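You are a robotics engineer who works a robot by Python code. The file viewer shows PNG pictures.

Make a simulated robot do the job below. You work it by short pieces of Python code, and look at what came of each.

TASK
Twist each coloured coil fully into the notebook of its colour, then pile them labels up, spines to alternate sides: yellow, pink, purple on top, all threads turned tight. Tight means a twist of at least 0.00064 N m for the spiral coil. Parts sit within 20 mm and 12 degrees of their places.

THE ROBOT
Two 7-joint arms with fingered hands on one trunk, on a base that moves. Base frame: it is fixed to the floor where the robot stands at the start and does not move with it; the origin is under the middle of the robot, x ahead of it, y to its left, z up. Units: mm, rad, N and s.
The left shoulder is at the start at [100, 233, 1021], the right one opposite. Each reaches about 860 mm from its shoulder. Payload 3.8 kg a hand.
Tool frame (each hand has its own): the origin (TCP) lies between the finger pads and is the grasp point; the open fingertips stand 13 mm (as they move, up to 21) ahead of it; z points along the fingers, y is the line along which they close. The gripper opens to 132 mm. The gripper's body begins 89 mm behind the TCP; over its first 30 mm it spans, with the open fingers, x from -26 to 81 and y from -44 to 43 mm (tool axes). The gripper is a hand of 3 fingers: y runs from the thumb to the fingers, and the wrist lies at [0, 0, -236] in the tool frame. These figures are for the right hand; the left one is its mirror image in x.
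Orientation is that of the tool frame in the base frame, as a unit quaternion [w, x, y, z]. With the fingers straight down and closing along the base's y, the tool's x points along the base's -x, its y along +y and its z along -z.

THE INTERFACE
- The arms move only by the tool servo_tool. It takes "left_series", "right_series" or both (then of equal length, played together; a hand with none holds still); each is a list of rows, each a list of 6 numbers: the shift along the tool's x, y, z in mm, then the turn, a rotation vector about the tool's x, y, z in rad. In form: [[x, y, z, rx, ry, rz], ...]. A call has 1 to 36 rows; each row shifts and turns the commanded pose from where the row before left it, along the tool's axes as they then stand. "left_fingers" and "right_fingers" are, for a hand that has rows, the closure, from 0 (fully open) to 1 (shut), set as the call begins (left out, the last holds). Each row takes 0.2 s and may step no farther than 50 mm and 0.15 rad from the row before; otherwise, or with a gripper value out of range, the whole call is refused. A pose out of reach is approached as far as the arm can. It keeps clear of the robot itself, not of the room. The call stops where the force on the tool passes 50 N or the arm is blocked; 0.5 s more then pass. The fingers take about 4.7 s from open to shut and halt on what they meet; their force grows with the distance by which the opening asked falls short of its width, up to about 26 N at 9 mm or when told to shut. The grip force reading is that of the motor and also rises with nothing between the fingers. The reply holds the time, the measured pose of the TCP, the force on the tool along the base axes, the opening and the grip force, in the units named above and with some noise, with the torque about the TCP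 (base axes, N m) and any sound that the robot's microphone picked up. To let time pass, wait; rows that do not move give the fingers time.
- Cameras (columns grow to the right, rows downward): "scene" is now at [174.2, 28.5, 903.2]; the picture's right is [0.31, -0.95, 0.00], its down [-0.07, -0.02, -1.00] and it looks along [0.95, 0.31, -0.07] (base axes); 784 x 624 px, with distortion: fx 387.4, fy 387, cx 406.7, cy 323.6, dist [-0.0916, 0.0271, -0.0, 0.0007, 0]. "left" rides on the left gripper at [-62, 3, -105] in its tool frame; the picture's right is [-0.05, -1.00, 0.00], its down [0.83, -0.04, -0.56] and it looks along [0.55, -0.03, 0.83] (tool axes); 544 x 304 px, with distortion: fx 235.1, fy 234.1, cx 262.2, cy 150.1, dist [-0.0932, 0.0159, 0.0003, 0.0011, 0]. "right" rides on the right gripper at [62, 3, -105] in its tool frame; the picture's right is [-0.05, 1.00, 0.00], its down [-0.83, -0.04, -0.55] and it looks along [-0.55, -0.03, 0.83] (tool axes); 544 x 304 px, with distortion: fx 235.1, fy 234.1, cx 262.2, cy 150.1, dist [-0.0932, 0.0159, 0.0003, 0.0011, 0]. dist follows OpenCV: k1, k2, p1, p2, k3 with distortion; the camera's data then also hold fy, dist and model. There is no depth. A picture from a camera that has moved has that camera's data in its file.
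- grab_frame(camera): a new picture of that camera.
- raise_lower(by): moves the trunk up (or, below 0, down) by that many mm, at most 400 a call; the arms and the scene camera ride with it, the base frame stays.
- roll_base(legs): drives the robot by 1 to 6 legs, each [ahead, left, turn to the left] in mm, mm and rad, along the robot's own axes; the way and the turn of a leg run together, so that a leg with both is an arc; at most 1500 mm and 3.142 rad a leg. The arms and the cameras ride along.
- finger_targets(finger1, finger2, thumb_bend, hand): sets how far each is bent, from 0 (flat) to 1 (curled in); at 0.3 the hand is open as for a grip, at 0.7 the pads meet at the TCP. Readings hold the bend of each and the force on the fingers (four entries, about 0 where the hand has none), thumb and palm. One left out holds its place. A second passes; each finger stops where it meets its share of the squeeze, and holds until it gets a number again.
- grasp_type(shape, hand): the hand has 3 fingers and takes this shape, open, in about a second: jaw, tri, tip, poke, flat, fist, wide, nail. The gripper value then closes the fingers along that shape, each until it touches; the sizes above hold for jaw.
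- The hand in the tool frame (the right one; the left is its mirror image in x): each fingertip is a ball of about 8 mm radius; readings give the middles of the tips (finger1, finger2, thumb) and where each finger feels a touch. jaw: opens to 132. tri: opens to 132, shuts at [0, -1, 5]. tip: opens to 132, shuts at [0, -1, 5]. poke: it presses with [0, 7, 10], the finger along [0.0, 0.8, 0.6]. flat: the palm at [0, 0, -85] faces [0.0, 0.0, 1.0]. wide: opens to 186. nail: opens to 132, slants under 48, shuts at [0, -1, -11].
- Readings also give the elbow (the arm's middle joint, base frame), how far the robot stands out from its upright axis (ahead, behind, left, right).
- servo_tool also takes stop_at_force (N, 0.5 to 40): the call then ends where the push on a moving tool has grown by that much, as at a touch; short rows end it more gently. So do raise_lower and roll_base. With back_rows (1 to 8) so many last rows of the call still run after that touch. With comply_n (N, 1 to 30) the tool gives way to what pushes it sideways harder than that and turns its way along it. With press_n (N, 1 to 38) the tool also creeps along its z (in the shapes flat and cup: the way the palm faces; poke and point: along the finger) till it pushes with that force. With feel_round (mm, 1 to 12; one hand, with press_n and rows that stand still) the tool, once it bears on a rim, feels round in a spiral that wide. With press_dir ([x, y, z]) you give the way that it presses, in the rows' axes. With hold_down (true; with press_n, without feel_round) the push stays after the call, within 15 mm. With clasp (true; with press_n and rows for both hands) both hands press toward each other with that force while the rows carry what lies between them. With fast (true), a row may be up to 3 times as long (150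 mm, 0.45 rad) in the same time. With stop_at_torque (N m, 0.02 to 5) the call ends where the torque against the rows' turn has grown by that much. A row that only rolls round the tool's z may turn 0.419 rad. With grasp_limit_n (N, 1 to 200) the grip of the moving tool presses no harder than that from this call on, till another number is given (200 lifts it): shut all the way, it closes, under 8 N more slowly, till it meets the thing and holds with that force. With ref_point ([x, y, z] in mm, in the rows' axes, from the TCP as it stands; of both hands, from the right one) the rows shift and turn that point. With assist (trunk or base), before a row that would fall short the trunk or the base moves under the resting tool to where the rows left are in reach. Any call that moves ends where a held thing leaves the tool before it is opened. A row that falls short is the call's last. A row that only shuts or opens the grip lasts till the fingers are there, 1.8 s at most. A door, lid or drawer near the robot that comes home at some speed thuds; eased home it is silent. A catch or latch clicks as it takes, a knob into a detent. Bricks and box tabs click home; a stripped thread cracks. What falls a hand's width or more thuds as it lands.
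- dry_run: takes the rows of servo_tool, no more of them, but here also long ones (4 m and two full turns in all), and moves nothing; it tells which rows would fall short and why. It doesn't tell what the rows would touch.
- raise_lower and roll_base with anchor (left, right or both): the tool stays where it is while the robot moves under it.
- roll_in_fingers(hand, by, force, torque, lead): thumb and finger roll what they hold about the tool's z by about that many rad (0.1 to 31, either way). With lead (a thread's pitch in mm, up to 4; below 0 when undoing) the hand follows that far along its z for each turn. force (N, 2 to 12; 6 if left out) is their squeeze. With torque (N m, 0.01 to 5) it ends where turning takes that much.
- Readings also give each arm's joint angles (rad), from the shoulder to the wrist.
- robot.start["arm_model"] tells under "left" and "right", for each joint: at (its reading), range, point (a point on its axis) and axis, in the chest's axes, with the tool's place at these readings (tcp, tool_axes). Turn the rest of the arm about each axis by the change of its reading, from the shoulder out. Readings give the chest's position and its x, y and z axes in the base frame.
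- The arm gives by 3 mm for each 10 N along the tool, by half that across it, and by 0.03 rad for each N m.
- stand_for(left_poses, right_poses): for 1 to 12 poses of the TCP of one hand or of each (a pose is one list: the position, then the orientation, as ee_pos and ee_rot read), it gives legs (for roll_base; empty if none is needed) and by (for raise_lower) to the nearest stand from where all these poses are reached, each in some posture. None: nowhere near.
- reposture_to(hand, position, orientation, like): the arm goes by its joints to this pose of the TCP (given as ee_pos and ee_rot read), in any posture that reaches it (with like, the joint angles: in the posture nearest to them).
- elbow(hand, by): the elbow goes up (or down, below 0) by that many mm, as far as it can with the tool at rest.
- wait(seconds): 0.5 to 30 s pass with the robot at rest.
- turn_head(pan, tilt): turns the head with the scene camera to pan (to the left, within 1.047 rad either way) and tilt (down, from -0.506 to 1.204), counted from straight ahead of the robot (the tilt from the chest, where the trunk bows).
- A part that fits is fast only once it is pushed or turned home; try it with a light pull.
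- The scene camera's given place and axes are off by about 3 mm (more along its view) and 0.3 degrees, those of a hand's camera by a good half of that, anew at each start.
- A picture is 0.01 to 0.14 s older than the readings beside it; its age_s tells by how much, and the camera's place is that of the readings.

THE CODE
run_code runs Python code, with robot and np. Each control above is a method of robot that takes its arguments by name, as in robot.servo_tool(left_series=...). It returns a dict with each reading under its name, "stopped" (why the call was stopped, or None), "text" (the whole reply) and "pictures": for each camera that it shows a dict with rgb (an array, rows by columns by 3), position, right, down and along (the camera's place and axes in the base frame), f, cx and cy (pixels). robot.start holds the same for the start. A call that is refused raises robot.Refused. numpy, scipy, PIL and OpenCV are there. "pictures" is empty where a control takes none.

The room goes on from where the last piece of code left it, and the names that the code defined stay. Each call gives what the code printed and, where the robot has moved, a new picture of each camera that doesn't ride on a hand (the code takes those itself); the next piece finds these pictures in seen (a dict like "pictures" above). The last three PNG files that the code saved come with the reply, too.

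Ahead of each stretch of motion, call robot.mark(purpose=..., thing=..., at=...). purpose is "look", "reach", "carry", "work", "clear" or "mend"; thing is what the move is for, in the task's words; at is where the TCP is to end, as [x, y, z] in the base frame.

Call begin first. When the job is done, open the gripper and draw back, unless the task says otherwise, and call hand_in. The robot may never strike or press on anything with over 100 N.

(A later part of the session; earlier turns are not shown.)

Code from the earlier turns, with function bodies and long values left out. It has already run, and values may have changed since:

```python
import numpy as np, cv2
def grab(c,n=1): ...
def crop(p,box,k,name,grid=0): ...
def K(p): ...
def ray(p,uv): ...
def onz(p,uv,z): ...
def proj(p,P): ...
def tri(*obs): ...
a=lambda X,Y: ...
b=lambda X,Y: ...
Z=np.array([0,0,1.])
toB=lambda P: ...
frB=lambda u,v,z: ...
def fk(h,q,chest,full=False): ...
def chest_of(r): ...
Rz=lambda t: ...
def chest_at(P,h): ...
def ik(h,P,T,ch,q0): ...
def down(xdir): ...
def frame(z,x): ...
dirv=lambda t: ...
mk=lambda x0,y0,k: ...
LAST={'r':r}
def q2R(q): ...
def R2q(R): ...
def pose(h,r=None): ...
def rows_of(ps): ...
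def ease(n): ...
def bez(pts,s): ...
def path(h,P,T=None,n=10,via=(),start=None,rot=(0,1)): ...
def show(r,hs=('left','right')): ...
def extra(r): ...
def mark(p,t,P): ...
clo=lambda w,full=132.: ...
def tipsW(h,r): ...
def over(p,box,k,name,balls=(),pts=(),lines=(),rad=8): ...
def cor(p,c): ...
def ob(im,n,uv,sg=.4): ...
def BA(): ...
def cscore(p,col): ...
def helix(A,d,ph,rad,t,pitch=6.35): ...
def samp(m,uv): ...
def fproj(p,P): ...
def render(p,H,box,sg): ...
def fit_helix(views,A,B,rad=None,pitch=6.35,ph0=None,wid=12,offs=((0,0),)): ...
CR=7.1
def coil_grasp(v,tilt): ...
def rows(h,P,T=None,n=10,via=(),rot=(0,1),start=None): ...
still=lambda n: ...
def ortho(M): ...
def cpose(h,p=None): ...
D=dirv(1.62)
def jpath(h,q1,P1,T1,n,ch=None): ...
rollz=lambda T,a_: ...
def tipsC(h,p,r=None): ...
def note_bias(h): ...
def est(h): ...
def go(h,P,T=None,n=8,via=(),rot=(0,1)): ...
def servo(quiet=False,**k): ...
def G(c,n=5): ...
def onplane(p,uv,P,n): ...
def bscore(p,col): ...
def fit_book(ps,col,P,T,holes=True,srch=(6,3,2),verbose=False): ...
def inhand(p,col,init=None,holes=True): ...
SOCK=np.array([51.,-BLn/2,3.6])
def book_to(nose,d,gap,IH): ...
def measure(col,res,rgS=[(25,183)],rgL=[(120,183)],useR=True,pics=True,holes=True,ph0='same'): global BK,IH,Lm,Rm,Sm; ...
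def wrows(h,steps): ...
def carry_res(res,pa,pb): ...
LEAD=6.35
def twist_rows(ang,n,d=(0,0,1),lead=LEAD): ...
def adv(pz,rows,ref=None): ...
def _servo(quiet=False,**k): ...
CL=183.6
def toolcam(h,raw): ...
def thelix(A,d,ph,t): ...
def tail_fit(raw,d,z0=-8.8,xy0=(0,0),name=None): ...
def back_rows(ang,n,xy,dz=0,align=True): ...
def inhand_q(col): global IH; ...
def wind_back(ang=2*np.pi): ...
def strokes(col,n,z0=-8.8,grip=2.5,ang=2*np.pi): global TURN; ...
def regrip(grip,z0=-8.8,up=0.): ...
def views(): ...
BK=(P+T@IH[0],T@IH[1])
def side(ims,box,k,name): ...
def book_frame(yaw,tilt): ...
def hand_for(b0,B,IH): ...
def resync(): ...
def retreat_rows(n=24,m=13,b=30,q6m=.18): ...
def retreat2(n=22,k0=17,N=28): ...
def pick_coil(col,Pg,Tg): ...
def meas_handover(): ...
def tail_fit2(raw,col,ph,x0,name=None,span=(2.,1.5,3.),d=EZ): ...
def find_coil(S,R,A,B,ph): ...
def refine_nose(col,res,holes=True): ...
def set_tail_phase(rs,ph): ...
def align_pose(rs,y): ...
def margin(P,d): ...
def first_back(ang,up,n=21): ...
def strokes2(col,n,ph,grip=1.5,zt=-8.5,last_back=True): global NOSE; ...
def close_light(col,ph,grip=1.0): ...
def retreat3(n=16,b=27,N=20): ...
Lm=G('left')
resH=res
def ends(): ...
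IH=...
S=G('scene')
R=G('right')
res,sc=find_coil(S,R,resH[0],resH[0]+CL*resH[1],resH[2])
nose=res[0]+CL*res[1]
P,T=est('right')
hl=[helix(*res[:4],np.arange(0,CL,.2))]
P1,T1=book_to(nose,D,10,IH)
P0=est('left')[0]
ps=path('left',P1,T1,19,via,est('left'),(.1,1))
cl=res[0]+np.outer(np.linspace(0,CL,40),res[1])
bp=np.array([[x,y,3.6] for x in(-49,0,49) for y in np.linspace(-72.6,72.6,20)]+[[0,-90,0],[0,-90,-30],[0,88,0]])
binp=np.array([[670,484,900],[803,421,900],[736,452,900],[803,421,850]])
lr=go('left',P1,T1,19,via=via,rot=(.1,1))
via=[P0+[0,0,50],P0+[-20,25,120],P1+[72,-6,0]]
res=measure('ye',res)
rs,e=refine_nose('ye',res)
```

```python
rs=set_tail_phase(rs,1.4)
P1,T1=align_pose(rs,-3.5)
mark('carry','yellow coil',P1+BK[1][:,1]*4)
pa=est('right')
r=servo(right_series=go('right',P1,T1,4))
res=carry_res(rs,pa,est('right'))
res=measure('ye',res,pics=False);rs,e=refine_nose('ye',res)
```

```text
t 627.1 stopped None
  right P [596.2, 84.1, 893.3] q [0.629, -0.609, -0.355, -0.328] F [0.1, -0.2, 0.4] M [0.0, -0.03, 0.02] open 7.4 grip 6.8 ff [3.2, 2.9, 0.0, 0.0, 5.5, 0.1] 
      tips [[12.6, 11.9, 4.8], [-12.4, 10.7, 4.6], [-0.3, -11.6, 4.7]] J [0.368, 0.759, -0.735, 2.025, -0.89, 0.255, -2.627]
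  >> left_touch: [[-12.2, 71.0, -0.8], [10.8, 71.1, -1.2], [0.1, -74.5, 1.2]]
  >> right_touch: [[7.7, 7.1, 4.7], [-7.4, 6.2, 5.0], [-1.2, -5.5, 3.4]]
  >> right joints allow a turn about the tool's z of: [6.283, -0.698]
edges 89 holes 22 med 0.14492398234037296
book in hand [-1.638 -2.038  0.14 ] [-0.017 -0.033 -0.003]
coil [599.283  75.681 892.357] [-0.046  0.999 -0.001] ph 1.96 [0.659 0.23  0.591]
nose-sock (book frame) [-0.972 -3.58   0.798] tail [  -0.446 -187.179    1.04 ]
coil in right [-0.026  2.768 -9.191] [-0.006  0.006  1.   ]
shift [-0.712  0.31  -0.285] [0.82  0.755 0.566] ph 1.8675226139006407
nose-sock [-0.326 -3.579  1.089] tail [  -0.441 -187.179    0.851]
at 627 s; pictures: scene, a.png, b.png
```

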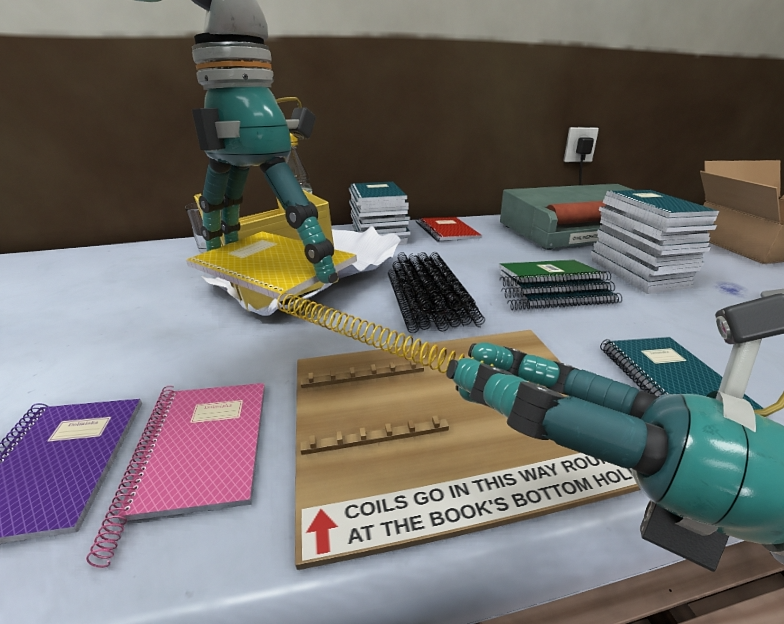

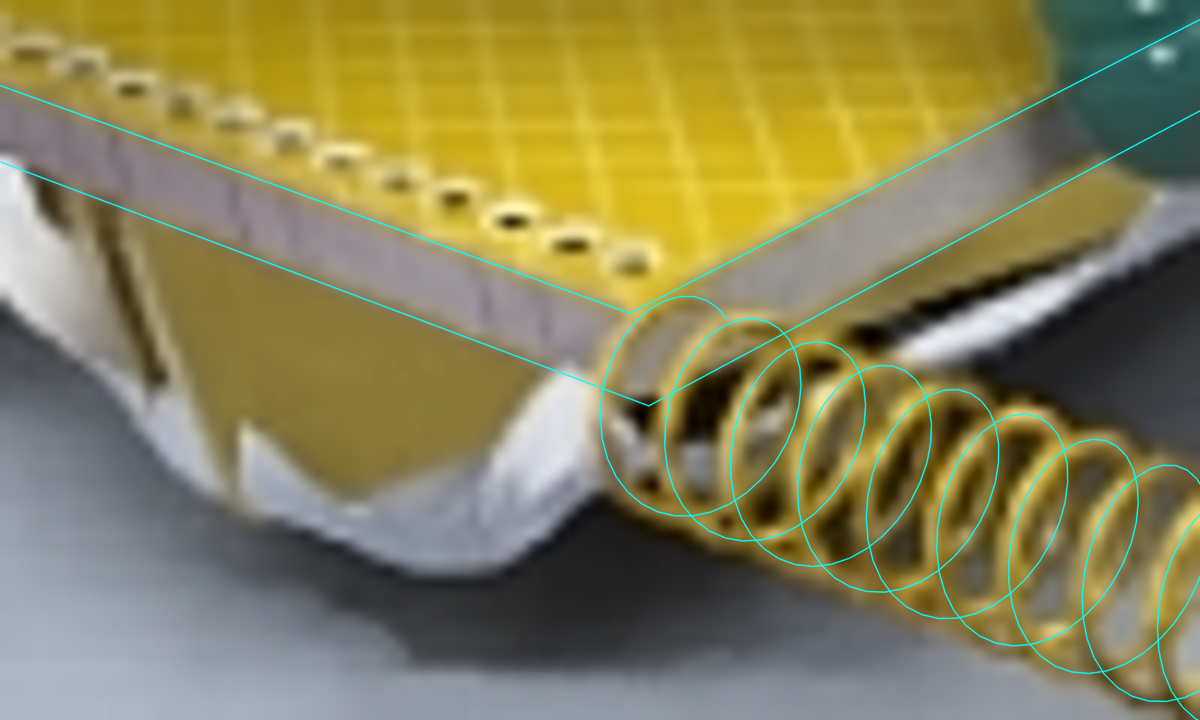

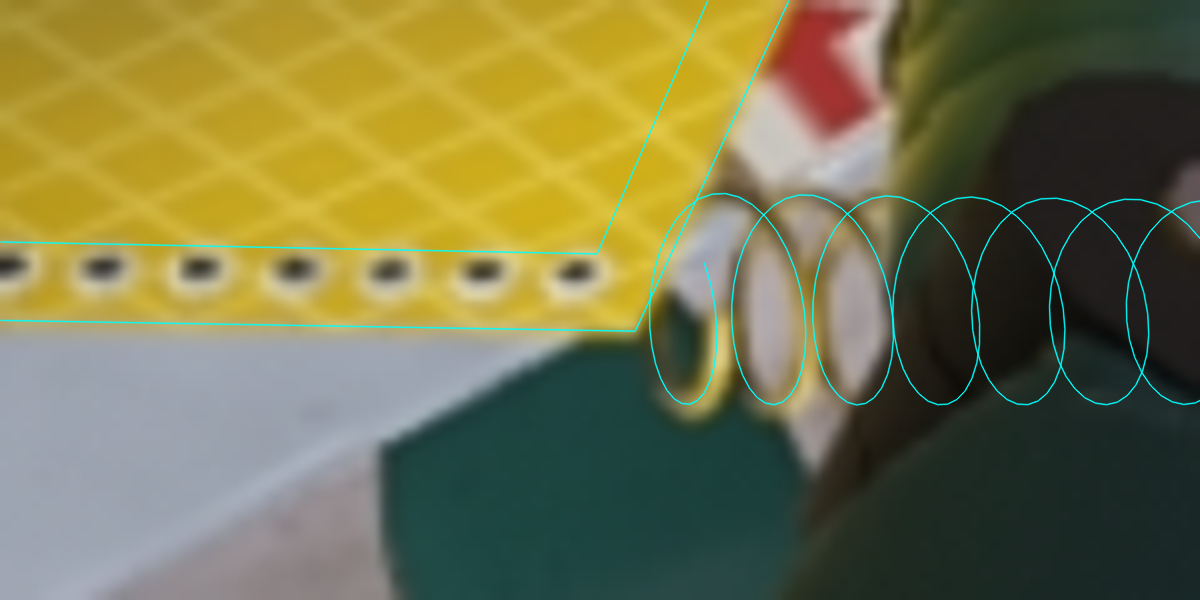

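```python
B_=BK[1]
steps=[B_@[.2,1.0,-.45],B_@[.15,1.0,-.4]]+[B_@[0,.8,0]]*11
mark('work','yellow coil',est('right')[0]+B_[:,1]*9)
pa=est('right');rs=set_tail_phase(rs,1.4)
r=servo(right_series=wrows('right',steps),stop_at_force=3)
res=carry_res(rs,pa,est('right'))
res=measure('ye',res,pics=False);print(ends());rs,e=refine_nose('ye',res)
u,v=proj(Lm,BK[0]+BK[1]@SOCK)[0].astype(int);crop(Lm,(u-60,v-30,u+60,v+30),10,'c.png')
```

```text
t 630.1 stopped None
  right P [595.9, 94.7, 893.7] q [0.629, -0.609, -0.355, -0.328] F [0.1, -2.5, -0.2] M [0.02, -0.01, -0.03] open 7.4 grip 5.9 ff [3.3, 3.1, 0.0, 0.1, 5.7, 0.0] 
      tips [[12.6, 11.9, 4.8], [-12.4, 10.7, 4.6], [-0.3, -11.6, 4.7]] J [0.401, 0.749, -0.764, 2.014, -0.902, 0.229, -2.608]
  >> left_touch: [[-11.6, 70.7, -0.6], [11.1, 71.0, -0.1], [0.2, -74.5, 2.5]]
  >> right_touch: [[7.5, 6.6, 4.8], [-7.1, 6.6, 4.8], [-0.9, -4.9, 3.9]]
  >> right joints allow a turn about the tool's z of: [6.283, -0.698]
edges 89 holes 22 med 0.1681116034804979
book in hand [-1.522 -1.487  0.05 ] [-0.017 -0.035 -0.002]
coil [598.401  85.863 892.949] [-0.045  0.999  0.006] ph 2.39 [0.609 0.285 0.576]
nose-sock (book frame) [-1.182  5.905 -1.255] tail [  -1.011 -177.689    0.155]
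coil in right [ 0.234  2.753 -9.661] [0.001 0.002 1.   ]
(np.float64(1.28), np.float64(-1.18))
shift [-0.345 -0.105 -0.583] [0.831 0.633 0.498] ph 2.746670877306595
nose-sock [-0.36   5.917 -0.403] tail [  -0.958 -177.682   -0.753]
at 630 s; pictures: scene, a.png, b.png, c.png
```

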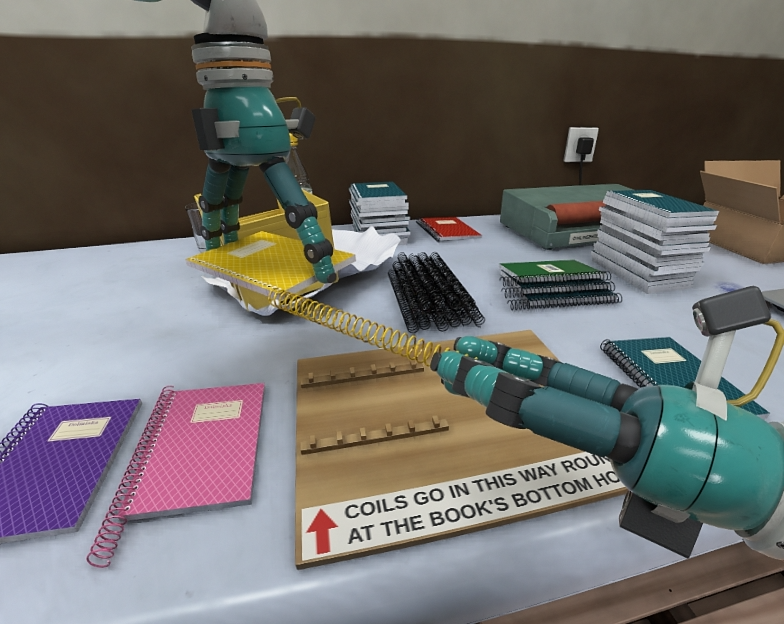

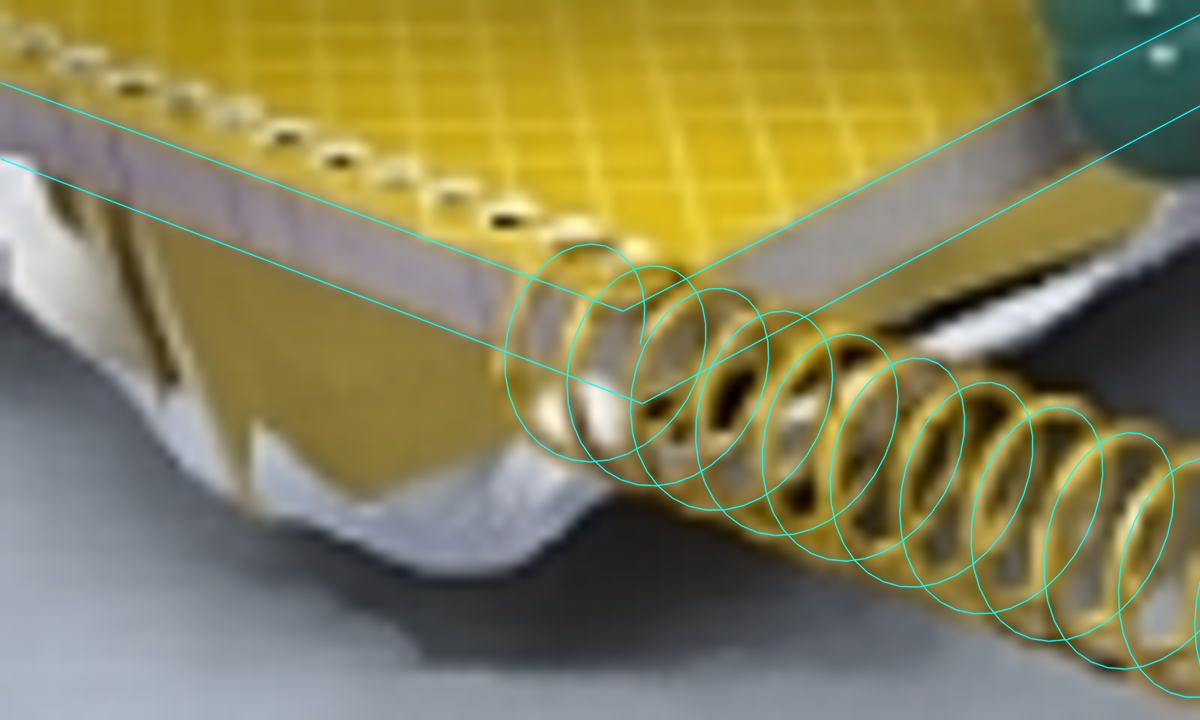

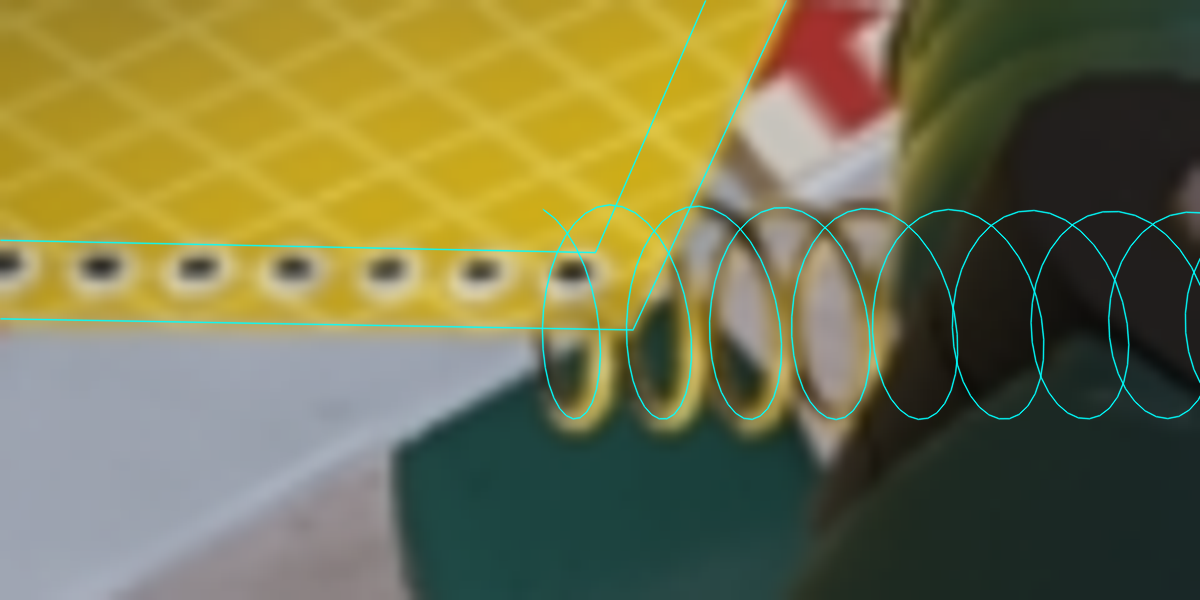

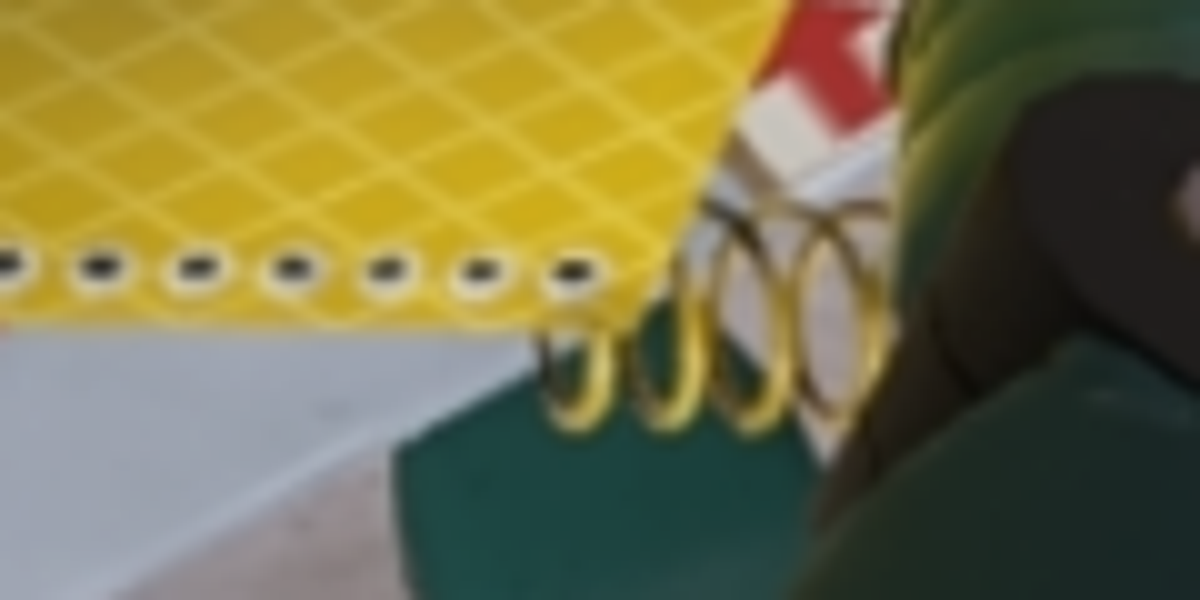

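```python
P,T=est('right');d=T.T@BK[1][:,1];print(d)
d=(d+T.T@res[1])/2
mark('work','yellow coil',P+BK[1][:,1]*6)
L0=Lm;r0=set_tail_phase(rs,1.4)
r=servo(True,right_series=twist_rows(3.3,10,d,lead=4.8),ref_point=[0,3,4],fast=True);print(r['right_wrist_force'],r['left_wrist_force'],r['stopped'],extra(r))
TW=3.3
if abs(r['right_wrist_force'][1])<3 and not r['stopped']:
    r=servo(right_series=twist_rows(4.2,12,d,lead=4.2)+still(3),ref_point=[0,3,4],fast=True);TW+=4.2
res=(r0[0]+r0[1]*TW*LEAD/2/np.pi,r0[1],(1.4+TW)%(2*np.pi),CR,6.35);print('expect ph',res[2])
res=measure('ye',res,pics=False);print(ends());rs,e=refine_nose('ye',res)
u,v=proj(Lm,BK[0]+BK[1]@SOCK)[0].astype(int);side([L0,Lm],(u-40,v-25,u+30,v+25),10,'c.png')
```

```text
[-0.006  0.006  1.   ]
[0.5, -1.5, -0.1] [-1.0, 1.9, -0.4] None ['left_touch: [[-11.5, 71.0, -1.6], [10.4, 71.7, 0.0], [-0.8, -74.6, 2.6]]', 'right_touch: [[8.1, 7.3, 4.8], [-6.9, 7.3, 5.7], [-1.5, -5.2, 4.2]]', "right joints allow a turn about the tool's z of: [4.363, -4.014]"]
t 635.7 stopped None
  right P [598.4, 100.6, 895.7] q [-0.703, 0.703, -0.061, -0.089] F [-0.6, -0.4, 0.5] M [0.01, 0.0, 0.02] open 7.3 grip 5.9 ff [3.3, 3.2, 0.1, 0.1, 5.7, 0.1] 
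      tips [[12.6, 11.9, 4.8], [-12.4, 10.7, 4.6], [-0.3, -11.6, 4.7]] J [1.096, 0.981, -1.646, 2.019, 1.468, 0.572, 2.847]
  >> left_mean force: [-0.46, 1.14, -0.76]
  >> left_touch: [[-12.5, 71.3, -1.4], [10.7, 70.9, 0.6], [-0.4, -74.0, 2.4]]
  >> right_mean force: [-0.17, -1.07, -0.16]
  >> right_touch: [[7.8, 6.6, 4.8], [-7.4, 6.5, 5.7], [-0.4, -4.9, 3.9]]
  >> right joints allow a turn about the tool's z of: [0.175, -6.283]
expect ph 2.616814692820414
edges 89 holes 22 med 0.1518124137535608
book in hand [-1.625 -2.064  0.079] [-0.015 -0.041 -0.003]
coil [597.757  92.061 892.354] [-0.044  0.999  0.004] ph 3.61 [0.622 0.282 0.441]
nose-sock (book frame) [-0.724 12.838 -0.535] tail [   0.103 -170.754    0.984]
coil in right [-0.053  2.799 -8.762] [-0.005 -0.     1.   ]
(np.float64(1.14), np.float64(-0.98))
shift [-0.16   0.131  0.043] [0.819 0.631 0.391] ph 3.6349131254812788
nose-sock [-0.326 12.809 -0.117] tail [  -0.812 -170.79    -0.53 ]
at 636 s; pictures: scene, a.png, b.png, c.png
```

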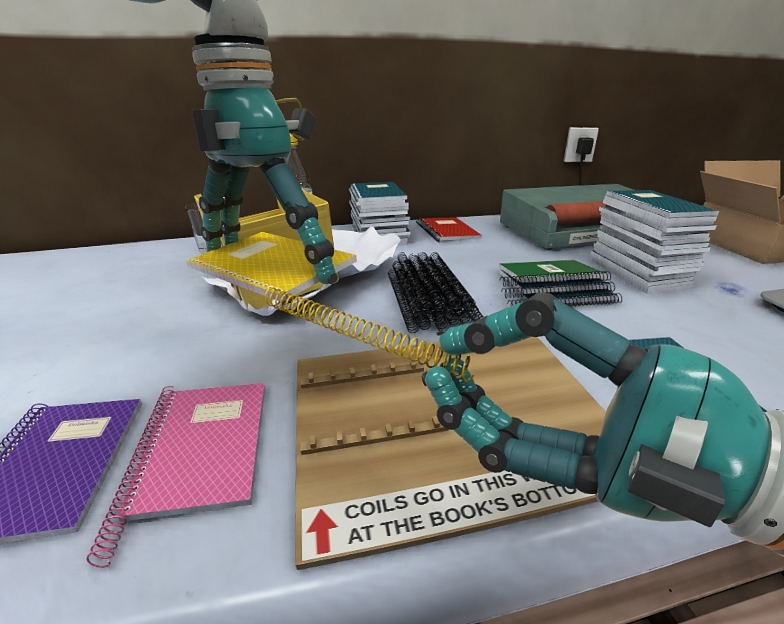

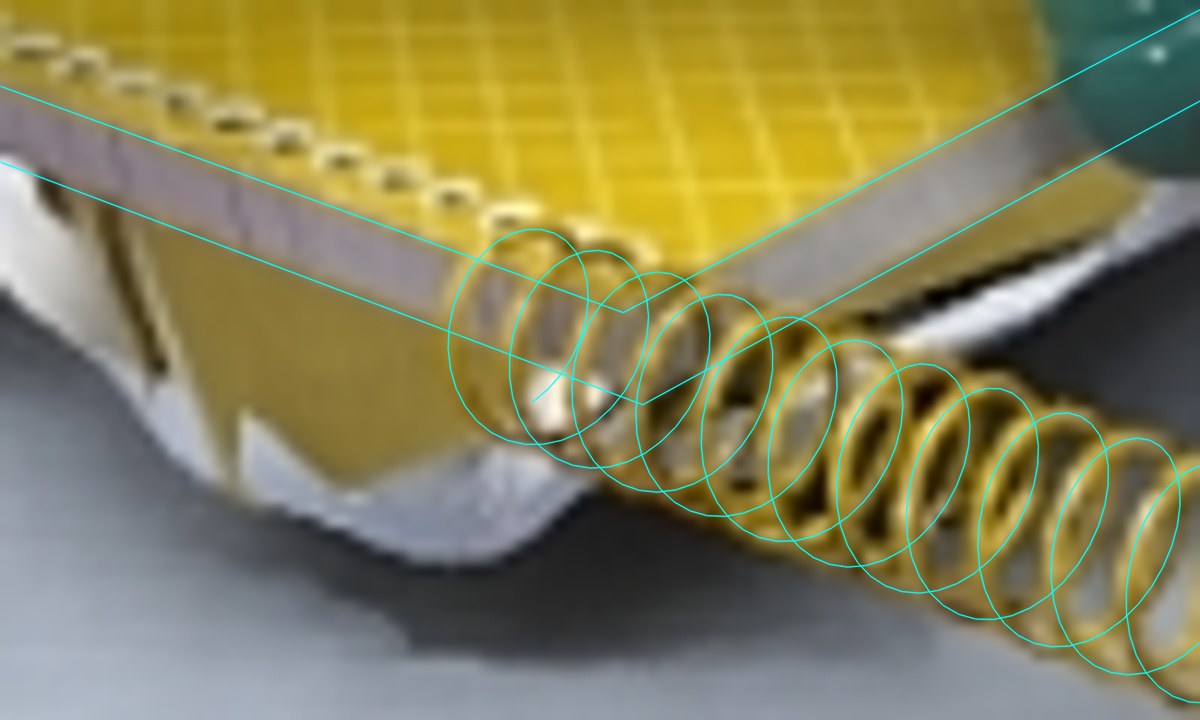

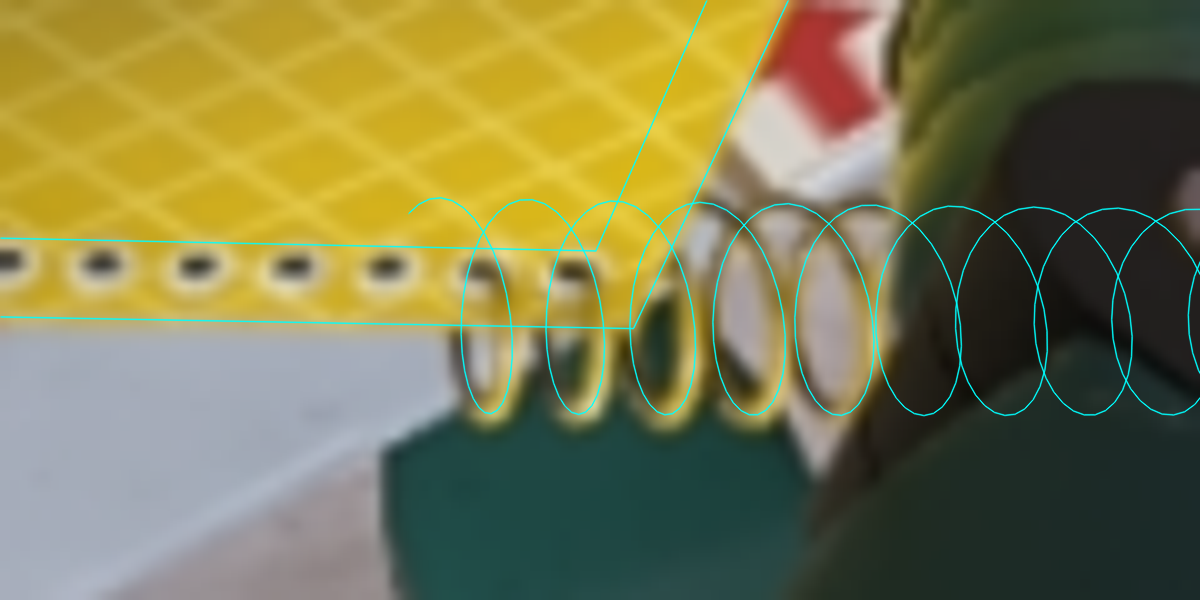

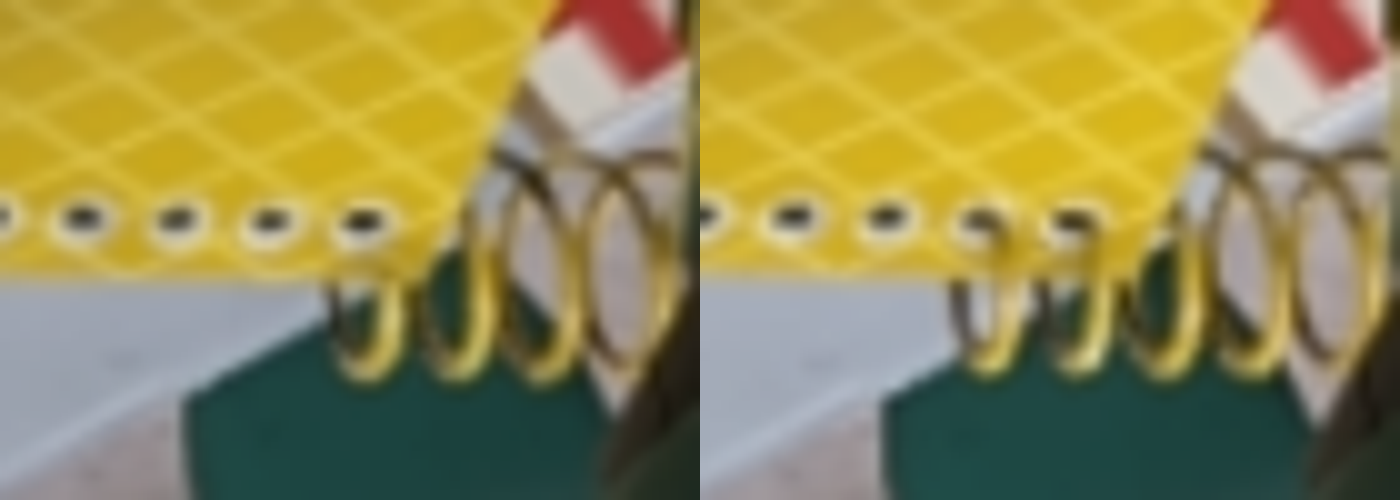

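```python
r=servo(right_series=[[0,0,-.9,0,0,0]]*3+still(4))
L0=Lm;Lm=G('left');side([L0,Lm],(u-40,v-25,u+30,v+25),10,'c.png');IH=inhand(Lm,'ye',IH);print(ends())
```

```text
t 637.2 stopped None
  right P [598.7, 100.6, 896.3] q [-0.703, 0.703, -0.061, -0.089] F [-0.1, 1.0, 0.4] M [-0.02, 0.03, 0.03] open 7.3 grip 6.5 ff [3.3, 2.8, 0.0, 0.1, 5.4, 0.0] 
      tips [[12.6, 11.9, 4.8], [-12.4, 10.7, 4.6], [-0.3, -11.6, 4.7]] J [1.094, 0.986, -1.646, 2.025, 1.464, 0.572, 2.847]
  >> left_mean force: [0.0, -1.03, -0.92]
  >> left_touch: [[-11.8, 69.9, -1.4], [10.8, 70.4, 0.0], [0.6, -74.8, 1.7]]
  >> right_mean force: [0.4, 1.42, -0.04]
  >> right_touch: [[7.6, 6.7, 6.0], [-7.1, 7.3, 4.7], [-1.3, -4.7, 3.9]]
  >> right joints allow a turn about the tool's z of: [0.175, -6.283]
edges 89 holes 22 med 0.16767372936539005
book in hand [-1.63  -2.768  0.128] [-0.013 -0.04  -0.004]
(np.float64(1.08), np.float64(-0.82))
at 637 s; pictures: scene, c.png
```

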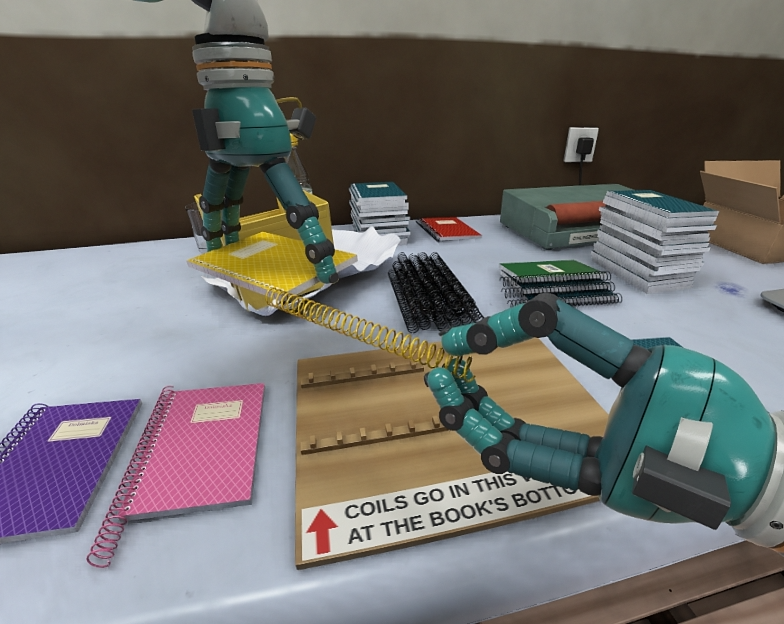

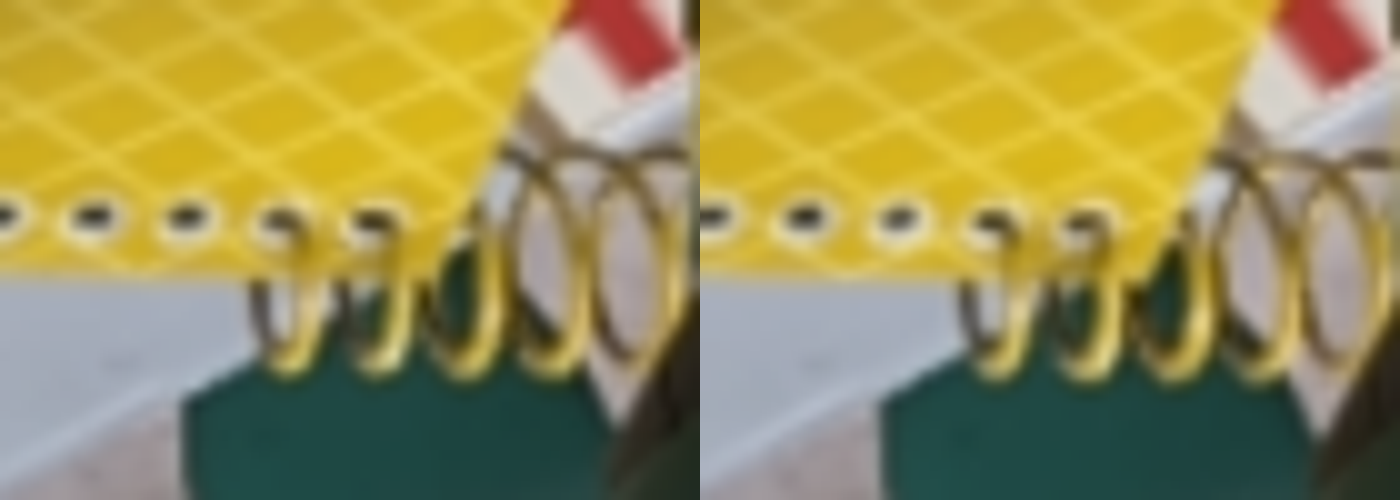

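```python
lr,rr=first_back(7.5,.06)
print(robot.dry_run(left_series=lr,right_series=rr)['text'])
r=servo(left_series=lr,right_series=rr,right_fingers=clo(24),fast=True)
raw=grab('right',5)
for ph in (2.0,2.3,2.6,2.9,3.2):
    print(ph,tail_fit2(raw,'ye',ph,[-.6,2.7,-8.5],'a.png' if ph==2.6 else None,span=(3,2.5,3)))
crop(raw,(215,95,315,170),8,'b.png')
IH=inhand(G('left'),'ye',IH);print(ends())
```

```text
every row is in reach
left fingertips at the last pose, as now bent (base frame): [[644.0, 415.0, 912.0], [620.0, 413.0, 911.0], [640.0, 257.0, 907.0]]
right fingertips at the last pose, as now bent (base frame): [[612.0, 104.0, 899.0], [598.0, 105.0, 879.0], [585.0, 102.0, 901.0]]
t 642.8 stopped None
  left P [634.5, 337.7, 912.0] q [-0.011, -0.024, 0.999, 0.019] F [-0.1, 0.7, -0.6] M [0.0, -0.01, 0.0] open 137.5 grip 11.2 ff [4.9, 6.6, 0.0, 0.0, 11.2, 0.0] 
      tips [[-12.1, 77.7, 2.6], [11.8, 77.1, 3.3], [-0.1, -81.5, 0.5]] J [1.511, 1.023, -1.223, 1.583, -1.611, 1.545, -1.065]
  right P [596.5, 100.0, 893.9] q [0.645, -0.593, -0.348, -0.333] F [-1.0, -0.6, 0.1] M [-0.01, 0.01, 0.01] open 22.9 grip 0.1 ff [0.0, 0.0, 0.1, 0.1, 0.0, 0.0] 
      tips [[11.5, 19.9, 4.8], [-12.1, 19.5, 5.2], [0.6, -20.6, 4.7]] J [0.354, 0.668, -0.695, 1.969, -0.897, 0.318, -2.667]
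  >> left_touch: [[-12.3, 70.0, -0.9], [10.7, 69.9, -0.4], [-0.1, -75.4, 2.0]]
  >> left joints allow a turn about the tool's z of: [1.92, -4.014]
  >> right joints allow a turn about the tool's z of: [6.283, -0.524]
2.0 (array([ 0.127,  0.496, -8.783]), 0.8)
2.3 (array([ 0.119,  0.505, -8.439]), 0.79)
2.6 (array([ 0.1  ,  0.488, -8.075]), 0.77)
2.9 (array([ 0.044,  0.473, -7.674]), 0.76)
3.2 (array([-0.035,  0.468, -7.196]), 0.75)
edges 89 holes 22 med 0.16449597982571618
book in hand [-1.759 -2.481  0.23 ] [-0.015 -0.03  -0.002]
(np.float64(1.34), np.float64(-0.88))
at 643 s; pictures: scene, a.png, b.png
```

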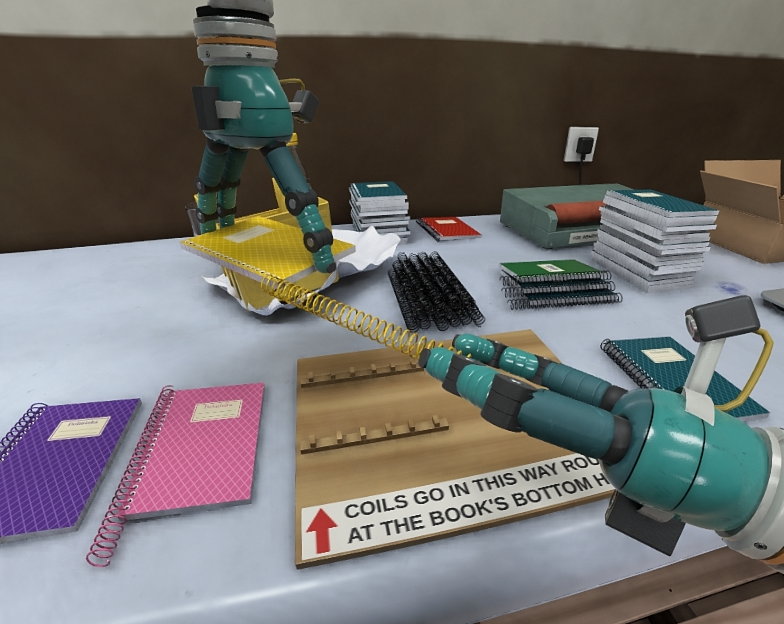

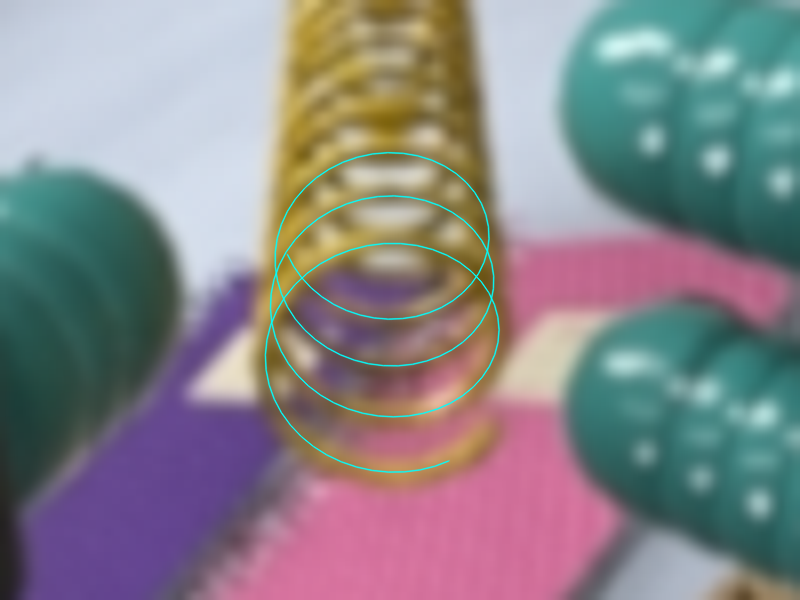

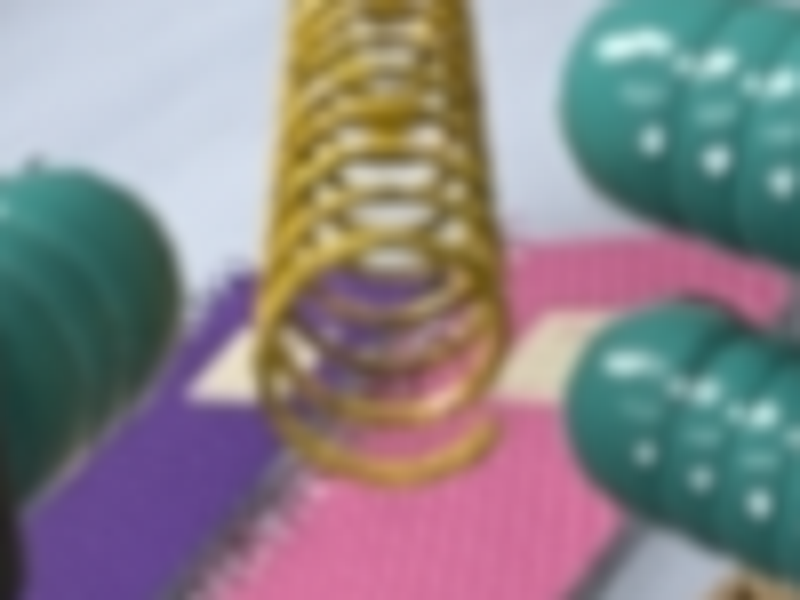

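```python
NOSE=11.8;ZMAX=1.2;PH=2.1
ok=strokes2('ye',4,PH);print(ok)
Lm=G('left');IH=inhand(Lm,'ye',IH);print(ends(),LAST['r']['left_touch'])
crop(Lm,(130,150,430,240),5,'a.png');crop(grab('right',3),(215,95,315,170),6,'b.png')
```

```text
nose 18.1 t 652 e [ 0.7 -2.2 -0.1] 0.8 ff 1.4 1.8 2.9 F [0.3, 1.0, 0.0] book [-1.6 -1.4  0.2] [-0.008 -0.019 -0.003] q [1.342, 0.572, 1.712]
nose 24.5 t 662 e [-0.  -1.5  1. ] 0.79 ff 0.5 1.1 1.4 F [0.7, 1.4, -0.3] book [-1.8 -1.7 -0.1] [-0.01  -0.049 -0.003] q [1.351, 0.557, 1.703]
nose 30.9 t 672 e [-0.3  0.4 -0.1] 0.8 ff 0.7 1.3 1.9 F [-0.1, 0.4, 0.4] book [-1.7 -1.6  0.3] [-0.007 -0.025 -0.003] q [1.37, 0.553, 1.686]
nose 37.2 t 681 e [ 0.6 -0.5  0.6] 0.79 ff 0.7 1.3 1.9 F [-0.7, 0.2, 0.4] book [-1.7 -1.3  0.5] [-0.005 -0.032 -0.003] q [1.382, 0.55, 1.677]
True
edges 89 holes 22 med 0.1733491744725455
book in hand [-1.654 -1.831  0.342] [-0.017 -0.029 -0.002]
(np.float64(1.54), np.float64(-0.85)) [[-12.0, 70.2, 0.4], [10.6, 70.9, 0.0], [-0.3, -73.3, 1.4]]
at 681 s; pictures: scene, a.png, b.png
```

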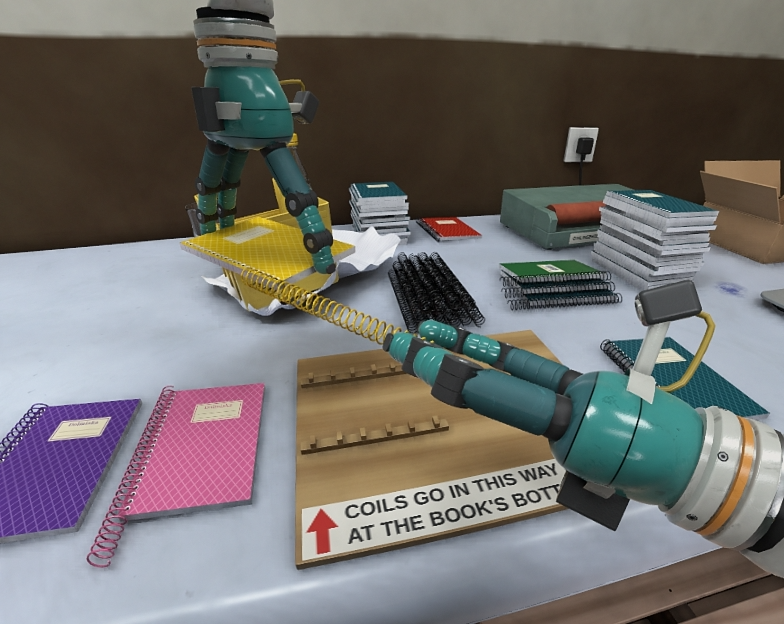

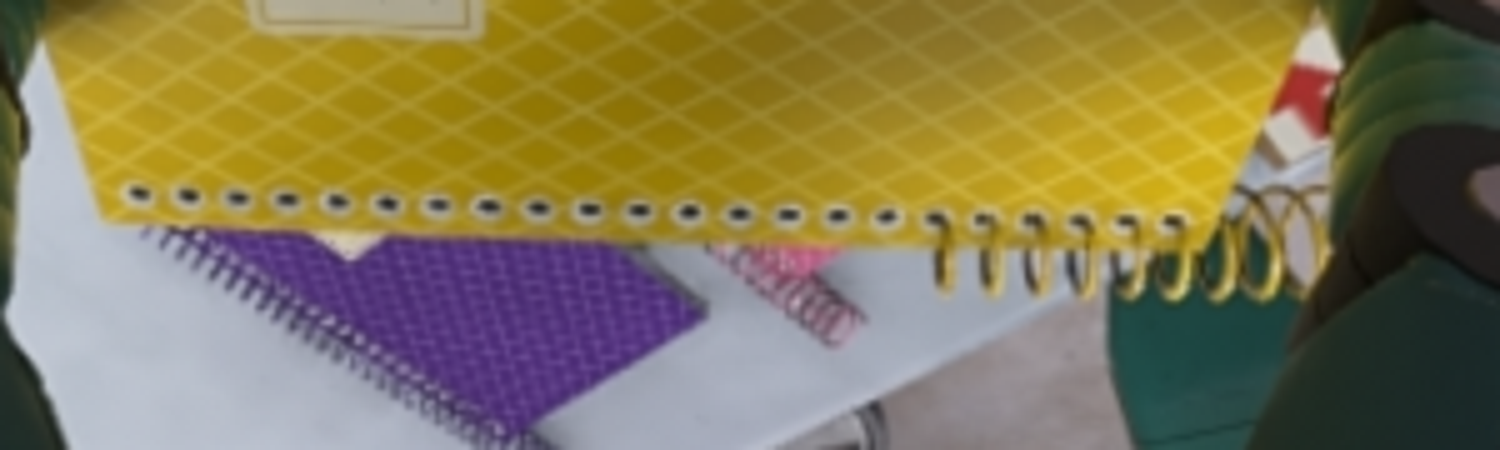

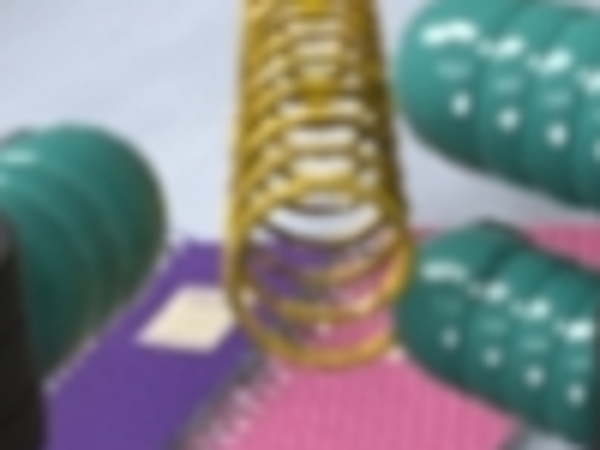

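```python
ok=strokes2('ye',8,PH);print(ok)
Lm=G('left');IH=inhand(Lm,'ye',IH);print(ends(),LAST['r']['left_touch'])
crop(Lm,(130,150,430,240),5,'a.png');crop(grab('right',3),(215,95,315,170),6,'b.png')
```

```text
nose 43.6 t 691 e [-0.1  0.4  0.2] 0.77 ff 1.1 1.8 2.6 F [0.4, 0.3, -0.4] book [-1.8 -1.3  0.5] [-0.009 -0.031 -0.002] q [1.388, 0.522, 1.672]
nose 49.9 t 701 e [-0.1  0.5  0.3] 0.79 ff 0.7 1.0 1.1 F [0.5, 1.3, -0.3] book [-1.7 -1.4  0.2] [-0.004 -0.032 -0.003] q [1.395, 0.518, 1.665]
nose 56.3 t 710 e [ 0.8 -0.2  1.7] 0.78 ff 1.1 0.8 1.7 F [-0.4, -1.1, -0.4] book [-1.8 -1.1  0.2] [-0.003 -0.035 -0.003] q [1.408, 0.517, 1.653]
nose 62.6 t 720 e [-0.5 -0.2  0.5] 0.78 ff 1.1 1.3 2.4 F [0.6, 0.0, -0.3] book [-1.7 -1.   0. ] [-0.004 -0.014 -0.003] q [1.433, 0.497, 1.627]
nose 69.0 t 730 e [ 0.8 -0.4  0.5] 0.78 ff 1.8 1.1 2.7 F [0.4, 0.0, -1.4] book [-1.6 -1.7  0.3] [-0.003 -0.009 -0.004] q [1.445, 0.471, 1.616]
nose 75.3 t 740 e [ 1.7 -0.4  0.4] 0.8 ff 1.2 1.2 1.9 F [0.7, 0.0, -0.4] book [-1.7 -1.6  0.3] [-0.005 -0.008 -0.003] q [1.438, 0.45, 1.614]
nose 81.6 t 750 e [ 0.3  1.  -0.6] 0.8 ff 1.2 0.4 1.0 F [0.5, -0.1, 0.9] book [-1.4 -1.7  0.1] [-0.007 -0.005 -0.003] q [1.468, 0.457, 1.593]
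nose 88.0 t 759 e [ 0.2  0.5 -1.4] 0.8 ff 1.3 0.8 1.8 F [0.3, 0.9, -0.1] book [-1.6 -1.5  0.3] [-0.008  0.003 -0.003] q [1.452, 0.445, 1.604]
True
edges 90 holes 21 med 0.14266213497478336
book in hand [-1.581 -1.974  0.216] [-0.017  0.006 -0.002]
(np.float64(1.44), np.float64(-1.01)) [[-12.1, 71.6, 0.1], [11.2, 70.8, 0.4], [-0.6, -74.0, 1.9]]
at 759 s; pictures: scene, a.png, b.png
```

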